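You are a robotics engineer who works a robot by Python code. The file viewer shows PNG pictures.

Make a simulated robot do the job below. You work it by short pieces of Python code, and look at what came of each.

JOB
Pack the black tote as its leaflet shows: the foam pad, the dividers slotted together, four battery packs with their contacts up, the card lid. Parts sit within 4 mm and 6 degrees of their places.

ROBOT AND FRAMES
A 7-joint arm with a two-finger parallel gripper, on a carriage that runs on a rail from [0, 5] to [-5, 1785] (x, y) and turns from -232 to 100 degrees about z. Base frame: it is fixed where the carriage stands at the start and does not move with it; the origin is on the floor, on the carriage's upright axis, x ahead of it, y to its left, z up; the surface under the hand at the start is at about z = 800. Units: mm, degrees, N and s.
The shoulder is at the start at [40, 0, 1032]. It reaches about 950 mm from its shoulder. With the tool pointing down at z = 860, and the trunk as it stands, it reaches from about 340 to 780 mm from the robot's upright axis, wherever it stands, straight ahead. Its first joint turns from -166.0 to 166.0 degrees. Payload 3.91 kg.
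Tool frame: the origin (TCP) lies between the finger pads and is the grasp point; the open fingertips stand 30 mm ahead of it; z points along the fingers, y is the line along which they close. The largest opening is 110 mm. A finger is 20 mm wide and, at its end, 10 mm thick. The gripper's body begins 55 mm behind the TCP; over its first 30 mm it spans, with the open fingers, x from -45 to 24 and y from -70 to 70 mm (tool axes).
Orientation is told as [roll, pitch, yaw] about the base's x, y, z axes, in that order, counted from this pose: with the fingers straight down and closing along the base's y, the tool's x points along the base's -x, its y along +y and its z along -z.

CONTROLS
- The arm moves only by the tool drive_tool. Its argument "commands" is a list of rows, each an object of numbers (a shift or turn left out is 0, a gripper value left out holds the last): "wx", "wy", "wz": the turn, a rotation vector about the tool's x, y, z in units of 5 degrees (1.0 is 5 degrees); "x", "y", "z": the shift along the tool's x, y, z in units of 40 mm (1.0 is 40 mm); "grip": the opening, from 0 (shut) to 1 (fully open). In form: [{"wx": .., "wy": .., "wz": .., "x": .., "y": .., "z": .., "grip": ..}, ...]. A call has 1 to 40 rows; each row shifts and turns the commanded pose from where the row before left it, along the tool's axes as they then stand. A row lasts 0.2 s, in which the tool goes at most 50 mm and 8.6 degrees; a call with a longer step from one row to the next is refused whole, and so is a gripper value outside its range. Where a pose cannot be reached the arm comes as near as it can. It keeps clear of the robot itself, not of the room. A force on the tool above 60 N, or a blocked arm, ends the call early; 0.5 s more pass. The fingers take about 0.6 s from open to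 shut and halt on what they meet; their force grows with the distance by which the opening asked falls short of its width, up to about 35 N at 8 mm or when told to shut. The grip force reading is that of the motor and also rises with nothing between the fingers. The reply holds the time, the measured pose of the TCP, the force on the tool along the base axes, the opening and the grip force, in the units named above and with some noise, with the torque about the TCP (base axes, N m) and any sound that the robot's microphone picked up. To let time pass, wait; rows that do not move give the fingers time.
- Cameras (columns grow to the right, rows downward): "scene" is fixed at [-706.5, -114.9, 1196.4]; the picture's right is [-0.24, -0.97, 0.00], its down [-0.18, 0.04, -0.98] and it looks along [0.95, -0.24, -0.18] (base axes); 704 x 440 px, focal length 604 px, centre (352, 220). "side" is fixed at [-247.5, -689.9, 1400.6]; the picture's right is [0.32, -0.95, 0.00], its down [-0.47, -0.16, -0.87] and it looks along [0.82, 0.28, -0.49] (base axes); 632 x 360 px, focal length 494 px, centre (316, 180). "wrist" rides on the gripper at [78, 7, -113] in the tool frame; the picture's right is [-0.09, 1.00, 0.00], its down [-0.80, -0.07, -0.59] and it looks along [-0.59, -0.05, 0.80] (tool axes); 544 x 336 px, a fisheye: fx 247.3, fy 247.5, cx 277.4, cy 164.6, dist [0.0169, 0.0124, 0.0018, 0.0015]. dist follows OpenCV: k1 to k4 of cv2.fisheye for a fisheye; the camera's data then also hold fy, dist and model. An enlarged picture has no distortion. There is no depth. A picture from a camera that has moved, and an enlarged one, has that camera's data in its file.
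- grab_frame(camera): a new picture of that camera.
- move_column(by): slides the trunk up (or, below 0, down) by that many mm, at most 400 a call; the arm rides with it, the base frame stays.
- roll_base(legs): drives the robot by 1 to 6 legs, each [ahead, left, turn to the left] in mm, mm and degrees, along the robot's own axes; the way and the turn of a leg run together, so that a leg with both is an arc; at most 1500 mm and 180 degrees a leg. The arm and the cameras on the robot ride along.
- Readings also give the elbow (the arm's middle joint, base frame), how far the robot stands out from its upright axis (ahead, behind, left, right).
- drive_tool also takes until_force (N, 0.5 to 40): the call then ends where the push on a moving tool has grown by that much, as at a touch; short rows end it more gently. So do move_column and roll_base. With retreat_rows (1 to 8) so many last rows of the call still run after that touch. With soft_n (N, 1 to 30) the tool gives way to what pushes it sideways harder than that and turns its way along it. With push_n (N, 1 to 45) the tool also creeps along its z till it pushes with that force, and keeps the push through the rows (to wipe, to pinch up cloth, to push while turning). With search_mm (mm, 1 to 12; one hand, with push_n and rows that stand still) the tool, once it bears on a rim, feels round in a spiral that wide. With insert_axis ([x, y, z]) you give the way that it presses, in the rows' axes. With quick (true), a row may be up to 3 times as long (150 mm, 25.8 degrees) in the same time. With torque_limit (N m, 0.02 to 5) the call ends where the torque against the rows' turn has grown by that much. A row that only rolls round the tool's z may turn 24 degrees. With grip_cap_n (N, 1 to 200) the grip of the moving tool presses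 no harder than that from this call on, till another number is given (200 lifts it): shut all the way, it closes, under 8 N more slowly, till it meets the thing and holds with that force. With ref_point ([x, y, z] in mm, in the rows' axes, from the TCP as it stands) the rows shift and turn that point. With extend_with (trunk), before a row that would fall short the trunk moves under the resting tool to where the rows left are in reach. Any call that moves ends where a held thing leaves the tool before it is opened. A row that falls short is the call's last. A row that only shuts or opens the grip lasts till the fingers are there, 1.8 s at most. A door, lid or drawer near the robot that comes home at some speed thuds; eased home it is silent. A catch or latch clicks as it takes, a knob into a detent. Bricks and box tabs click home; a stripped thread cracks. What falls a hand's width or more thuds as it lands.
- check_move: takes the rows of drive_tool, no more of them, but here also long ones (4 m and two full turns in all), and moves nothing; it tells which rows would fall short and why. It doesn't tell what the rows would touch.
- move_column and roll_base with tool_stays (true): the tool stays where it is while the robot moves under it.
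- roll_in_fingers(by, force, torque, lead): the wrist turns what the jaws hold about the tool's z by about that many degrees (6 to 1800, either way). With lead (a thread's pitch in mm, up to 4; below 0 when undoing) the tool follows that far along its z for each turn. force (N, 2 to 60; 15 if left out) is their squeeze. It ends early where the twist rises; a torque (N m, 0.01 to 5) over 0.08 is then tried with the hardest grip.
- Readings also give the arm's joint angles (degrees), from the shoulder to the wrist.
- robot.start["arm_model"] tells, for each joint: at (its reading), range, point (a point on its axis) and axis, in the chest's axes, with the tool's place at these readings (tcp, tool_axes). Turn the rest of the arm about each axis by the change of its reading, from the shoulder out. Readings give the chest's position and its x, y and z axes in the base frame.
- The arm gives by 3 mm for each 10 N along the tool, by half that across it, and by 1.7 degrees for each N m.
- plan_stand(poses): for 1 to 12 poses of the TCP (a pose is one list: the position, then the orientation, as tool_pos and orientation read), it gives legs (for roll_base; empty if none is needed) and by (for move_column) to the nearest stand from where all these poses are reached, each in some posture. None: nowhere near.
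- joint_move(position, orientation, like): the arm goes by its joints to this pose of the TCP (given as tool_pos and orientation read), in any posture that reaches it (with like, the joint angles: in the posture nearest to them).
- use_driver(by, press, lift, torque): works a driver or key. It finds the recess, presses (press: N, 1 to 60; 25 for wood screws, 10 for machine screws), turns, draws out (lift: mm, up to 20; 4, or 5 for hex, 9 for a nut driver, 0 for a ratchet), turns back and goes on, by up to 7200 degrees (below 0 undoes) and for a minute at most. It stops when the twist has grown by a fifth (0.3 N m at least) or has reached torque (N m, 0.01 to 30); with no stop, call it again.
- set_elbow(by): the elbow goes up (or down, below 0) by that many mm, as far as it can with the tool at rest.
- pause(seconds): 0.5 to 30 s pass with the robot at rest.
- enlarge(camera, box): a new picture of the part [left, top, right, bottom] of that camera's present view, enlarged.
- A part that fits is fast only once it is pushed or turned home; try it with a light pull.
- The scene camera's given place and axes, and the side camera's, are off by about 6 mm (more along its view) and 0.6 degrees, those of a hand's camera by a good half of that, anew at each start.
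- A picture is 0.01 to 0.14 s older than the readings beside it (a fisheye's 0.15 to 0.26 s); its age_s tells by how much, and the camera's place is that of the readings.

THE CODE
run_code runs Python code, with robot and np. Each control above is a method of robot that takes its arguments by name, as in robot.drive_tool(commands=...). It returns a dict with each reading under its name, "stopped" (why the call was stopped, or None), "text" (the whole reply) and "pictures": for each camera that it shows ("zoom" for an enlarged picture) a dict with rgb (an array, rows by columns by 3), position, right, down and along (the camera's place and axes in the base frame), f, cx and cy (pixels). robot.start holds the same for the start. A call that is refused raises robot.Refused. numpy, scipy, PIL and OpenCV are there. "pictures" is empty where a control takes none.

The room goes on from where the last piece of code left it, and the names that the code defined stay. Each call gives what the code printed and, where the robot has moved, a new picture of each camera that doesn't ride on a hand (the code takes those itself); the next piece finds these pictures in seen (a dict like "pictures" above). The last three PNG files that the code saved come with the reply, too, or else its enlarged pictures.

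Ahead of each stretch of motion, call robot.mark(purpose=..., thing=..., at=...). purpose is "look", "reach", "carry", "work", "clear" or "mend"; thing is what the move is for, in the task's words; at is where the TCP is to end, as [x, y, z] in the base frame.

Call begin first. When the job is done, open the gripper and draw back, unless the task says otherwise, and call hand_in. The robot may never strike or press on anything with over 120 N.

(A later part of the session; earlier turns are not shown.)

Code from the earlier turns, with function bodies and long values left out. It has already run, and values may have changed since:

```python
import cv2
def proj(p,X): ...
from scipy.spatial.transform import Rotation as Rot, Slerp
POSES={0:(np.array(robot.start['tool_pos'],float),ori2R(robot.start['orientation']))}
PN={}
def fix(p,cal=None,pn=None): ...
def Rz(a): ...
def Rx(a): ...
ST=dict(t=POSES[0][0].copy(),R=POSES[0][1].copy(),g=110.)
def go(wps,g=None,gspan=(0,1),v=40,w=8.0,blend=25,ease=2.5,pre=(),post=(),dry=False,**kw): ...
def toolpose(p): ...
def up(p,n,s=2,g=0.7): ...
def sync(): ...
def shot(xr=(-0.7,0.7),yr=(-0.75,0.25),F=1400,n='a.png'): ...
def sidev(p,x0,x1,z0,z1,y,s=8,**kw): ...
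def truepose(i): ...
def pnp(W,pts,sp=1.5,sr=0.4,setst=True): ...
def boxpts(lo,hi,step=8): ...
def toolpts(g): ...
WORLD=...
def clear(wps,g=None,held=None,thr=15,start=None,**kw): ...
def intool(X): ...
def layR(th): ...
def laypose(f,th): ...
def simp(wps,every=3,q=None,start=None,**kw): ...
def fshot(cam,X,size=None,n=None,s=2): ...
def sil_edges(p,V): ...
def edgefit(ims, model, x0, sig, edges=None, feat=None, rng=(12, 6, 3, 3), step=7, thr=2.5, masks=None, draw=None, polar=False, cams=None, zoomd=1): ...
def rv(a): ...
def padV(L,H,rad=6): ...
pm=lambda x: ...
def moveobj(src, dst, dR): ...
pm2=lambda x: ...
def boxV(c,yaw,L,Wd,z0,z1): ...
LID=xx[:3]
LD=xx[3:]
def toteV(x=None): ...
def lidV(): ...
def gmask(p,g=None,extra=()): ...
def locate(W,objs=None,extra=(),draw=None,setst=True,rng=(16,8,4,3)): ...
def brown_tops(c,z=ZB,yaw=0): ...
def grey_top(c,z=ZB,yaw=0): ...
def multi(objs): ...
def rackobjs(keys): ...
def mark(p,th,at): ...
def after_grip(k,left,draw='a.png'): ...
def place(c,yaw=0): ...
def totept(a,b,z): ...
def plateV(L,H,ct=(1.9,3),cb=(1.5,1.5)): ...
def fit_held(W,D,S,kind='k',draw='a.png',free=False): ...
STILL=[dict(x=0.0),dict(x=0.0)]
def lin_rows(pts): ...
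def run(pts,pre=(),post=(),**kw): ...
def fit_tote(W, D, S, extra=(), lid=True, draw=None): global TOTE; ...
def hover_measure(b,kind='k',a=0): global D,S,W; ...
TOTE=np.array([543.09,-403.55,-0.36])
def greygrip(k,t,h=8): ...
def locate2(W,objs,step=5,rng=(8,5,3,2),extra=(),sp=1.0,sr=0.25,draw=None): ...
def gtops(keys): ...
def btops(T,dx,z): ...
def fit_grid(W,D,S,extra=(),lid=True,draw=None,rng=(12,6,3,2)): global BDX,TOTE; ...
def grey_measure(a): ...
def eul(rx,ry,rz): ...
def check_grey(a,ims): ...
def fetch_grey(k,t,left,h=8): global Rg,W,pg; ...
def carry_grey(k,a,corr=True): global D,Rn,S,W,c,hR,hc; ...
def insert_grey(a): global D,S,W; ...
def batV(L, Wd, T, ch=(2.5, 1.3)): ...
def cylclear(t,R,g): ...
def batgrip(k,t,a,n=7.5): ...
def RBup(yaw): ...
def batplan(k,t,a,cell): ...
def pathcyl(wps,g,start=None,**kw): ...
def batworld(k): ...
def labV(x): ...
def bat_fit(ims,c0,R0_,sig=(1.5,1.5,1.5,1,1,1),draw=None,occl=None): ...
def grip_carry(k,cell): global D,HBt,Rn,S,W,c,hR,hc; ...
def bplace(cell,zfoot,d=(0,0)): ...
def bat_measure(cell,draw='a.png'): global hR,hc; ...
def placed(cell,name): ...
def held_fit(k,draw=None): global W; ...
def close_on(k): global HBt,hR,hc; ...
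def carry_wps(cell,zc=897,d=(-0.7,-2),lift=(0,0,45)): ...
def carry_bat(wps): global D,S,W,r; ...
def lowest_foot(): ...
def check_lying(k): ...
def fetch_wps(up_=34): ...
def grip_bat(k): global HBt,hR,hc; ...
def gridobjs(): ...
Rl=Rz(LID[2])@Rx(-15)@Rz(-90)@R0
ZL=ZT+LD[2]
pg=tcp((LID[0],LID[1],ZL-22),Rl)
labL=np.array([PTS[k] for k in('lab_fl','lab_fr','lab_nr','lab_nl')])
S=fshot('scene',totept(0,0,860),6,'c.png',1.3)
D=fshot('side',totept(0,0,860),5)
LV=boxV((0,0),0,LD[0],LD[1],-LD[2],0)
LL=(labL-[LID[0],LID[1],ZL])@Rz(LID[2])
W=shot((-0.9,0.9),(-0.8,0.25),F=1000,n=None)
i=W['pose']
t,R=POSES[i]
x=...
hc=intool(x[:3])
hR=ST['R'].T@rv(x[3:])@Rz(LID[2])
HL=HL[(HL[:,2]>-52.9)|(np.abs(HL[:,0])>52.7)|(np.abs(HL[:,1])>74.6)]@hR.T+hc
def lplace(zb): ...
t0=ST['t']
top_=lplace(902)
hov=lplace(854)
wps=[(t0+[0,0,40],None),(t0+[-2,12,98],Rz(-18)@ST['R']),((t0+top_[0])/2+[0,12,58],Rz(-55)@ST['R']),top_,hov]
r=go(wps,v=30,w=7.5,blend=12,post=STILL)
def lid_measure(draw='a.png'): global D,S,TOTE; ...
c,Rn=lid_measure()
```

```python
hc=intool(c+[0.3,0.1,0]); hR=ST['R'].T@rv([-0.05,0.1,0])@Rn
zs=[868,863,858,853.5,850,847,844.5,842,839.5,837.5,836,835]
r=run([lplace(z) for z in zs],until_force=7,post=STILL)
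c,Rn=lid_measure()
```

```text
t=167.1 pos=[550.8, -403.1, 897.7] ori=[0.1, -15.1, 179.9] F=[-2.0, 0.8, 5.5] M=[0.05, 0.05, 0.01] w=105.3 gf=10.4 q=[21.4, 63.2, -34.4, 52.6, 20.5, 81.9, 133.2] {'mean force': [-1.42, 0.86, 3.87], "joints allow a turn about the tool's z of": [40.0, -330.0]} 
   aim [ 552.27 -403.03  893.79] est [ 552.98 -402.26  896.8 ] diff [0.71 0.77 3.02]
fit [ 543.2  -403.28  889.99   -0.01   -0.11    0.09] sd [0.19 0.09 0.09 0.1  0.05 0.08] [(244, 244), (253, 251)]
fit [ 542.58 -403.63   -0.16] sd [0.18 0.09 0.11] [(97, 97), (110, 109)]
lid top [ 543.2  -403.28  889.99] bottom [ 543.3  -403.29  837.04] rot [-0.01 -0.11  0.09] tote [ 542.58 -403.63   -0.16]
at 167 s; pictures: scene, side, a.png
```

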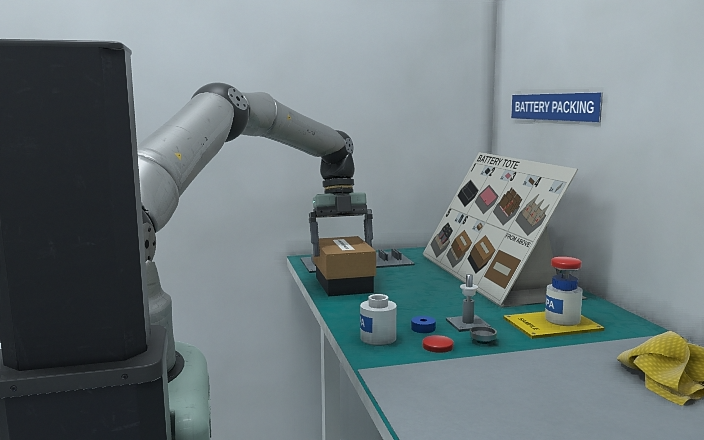

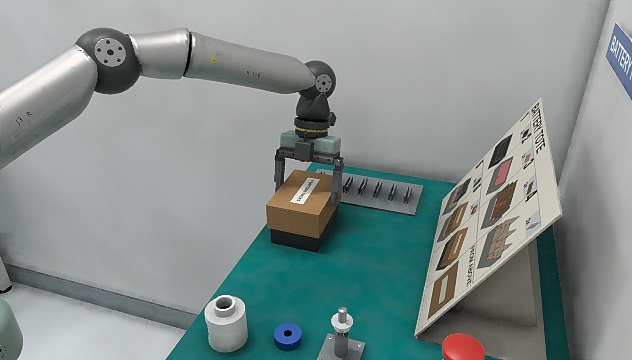

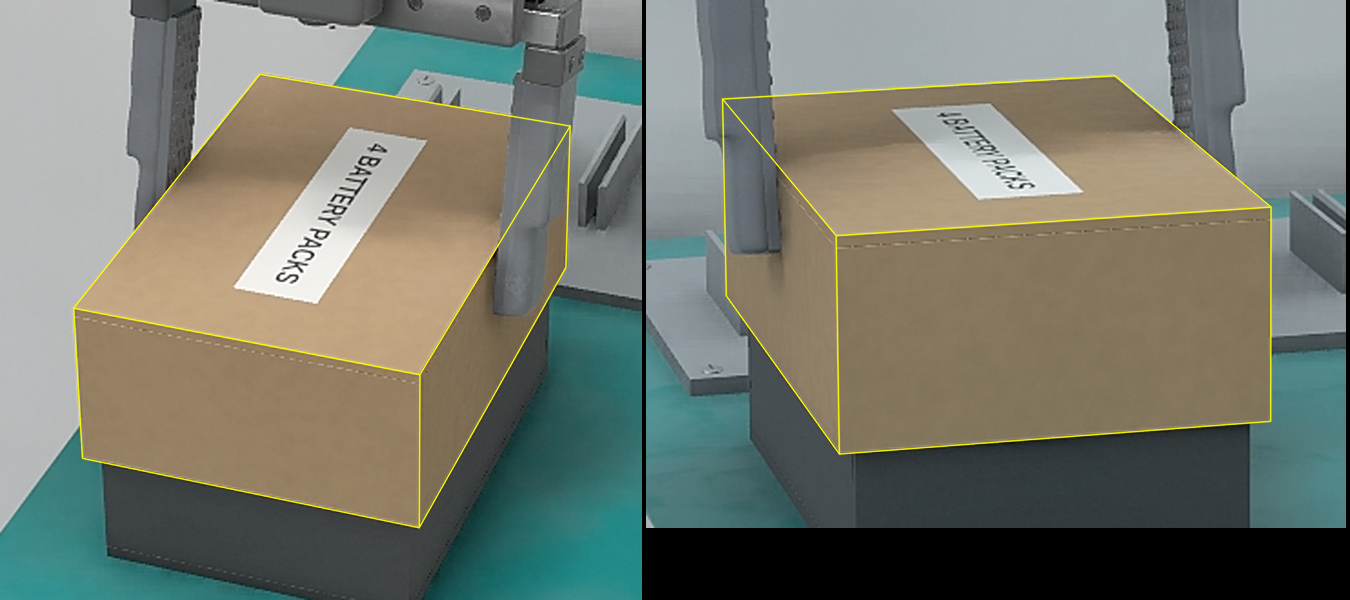

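```python
t0=ST['t']; e=t0+[-60,10,130]
mark('clear','card lid',e)
r=go([(t0+[0,0,48],None),(e,None)],v=28,ease=3.5,blend=12,pre=[dict(grip=1.0)])
hc=intool((543.2,-403.3,890)); hR=ST['R'].T@Rn
c,Rn=lid_measure(draw=None)
fshot('scene',(380,-500,850),2.3,'a.png',1.6); fshot('side',(480,-480,830),2,'b.png',1.6)
```

```text
t=169.9 pos=[488.0, -394.8, 1024.3] ori=[0.1, -15.0, 179.9] F=[0.7, 1.1, 0.0] M=[0.0, 0.01, 0.01] w=109.9 gf=0.1 q=[18.5, 47.0, -38.3, 64.5, 15.6, 86.1, 128.4] {"joints allow a turn about the tool's z of": [60.0, -330.0]} 
   cmd [ 492.27 -393.03 1023.79] err [-4.27 -1.77  0.51] [-0.04 -0.82  0.39]
fit [ 543.39 -403.2   889.97    0.     -0.02   -0.01] sd [0.17 0.06 0.08 0.08 0.05 0.06] [(319, 318), (322, 320)]
fit [ 542.57 -403.64   -0.16] sd [0.18 0.09 0.11] [(99, 99), (110, 109)]
lid top [ 543.39 -403.2   889.97] bottom [ 543.51 -403.2   837.02] rot [-0.01 -0.13  0.08] tote [ 542.57 -403.64   -0.16]
at 170 s; pictures: scene, side, a.png, b.png
```

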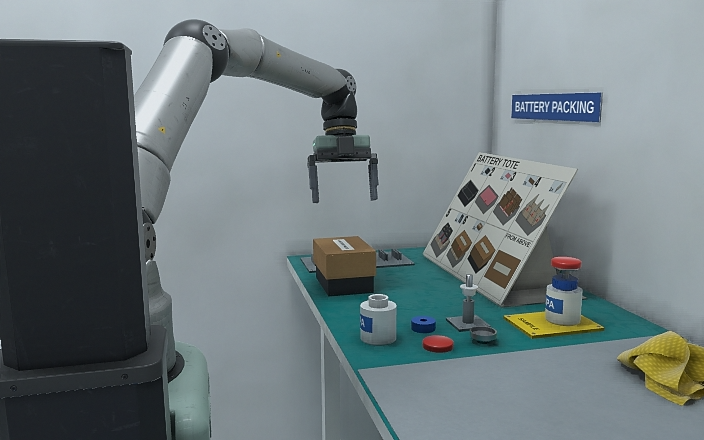

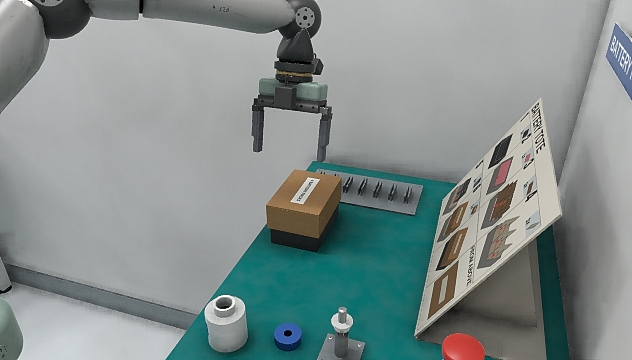

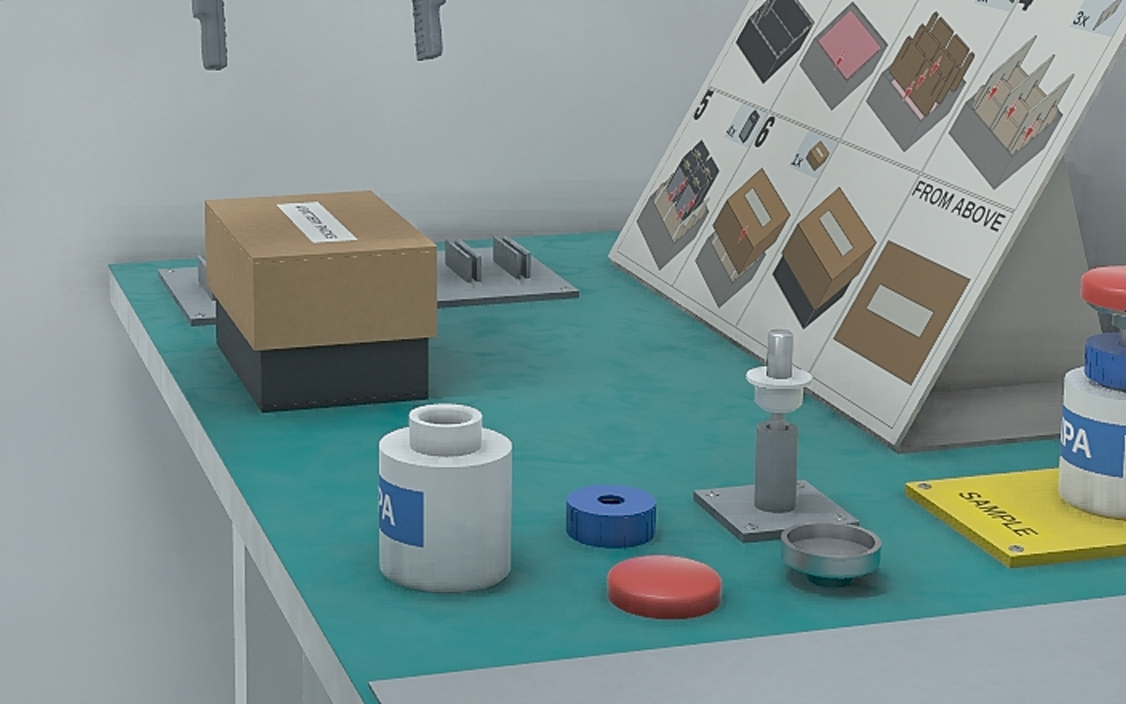

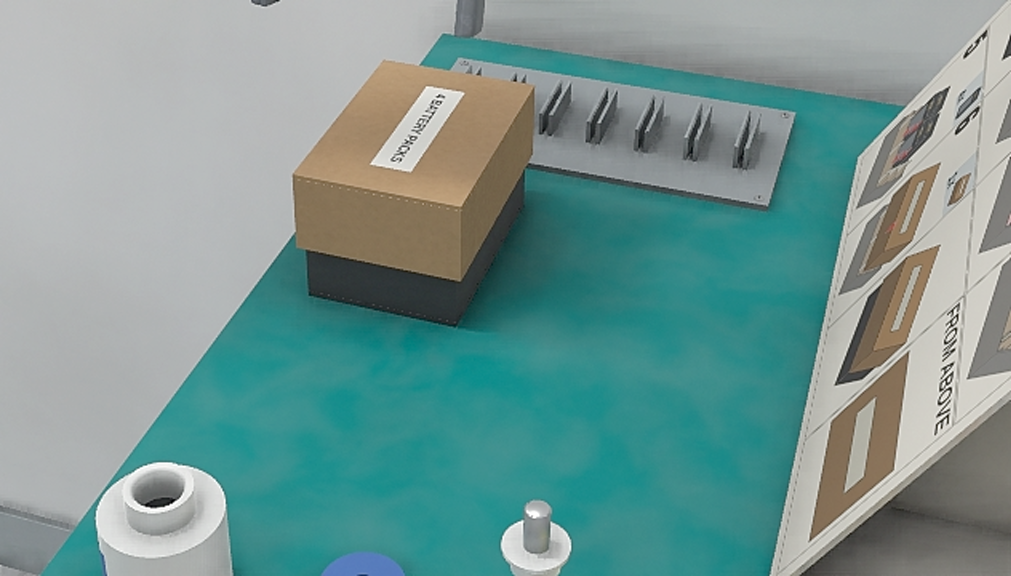

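Request:
hand_in()

```text
Handed in.
```

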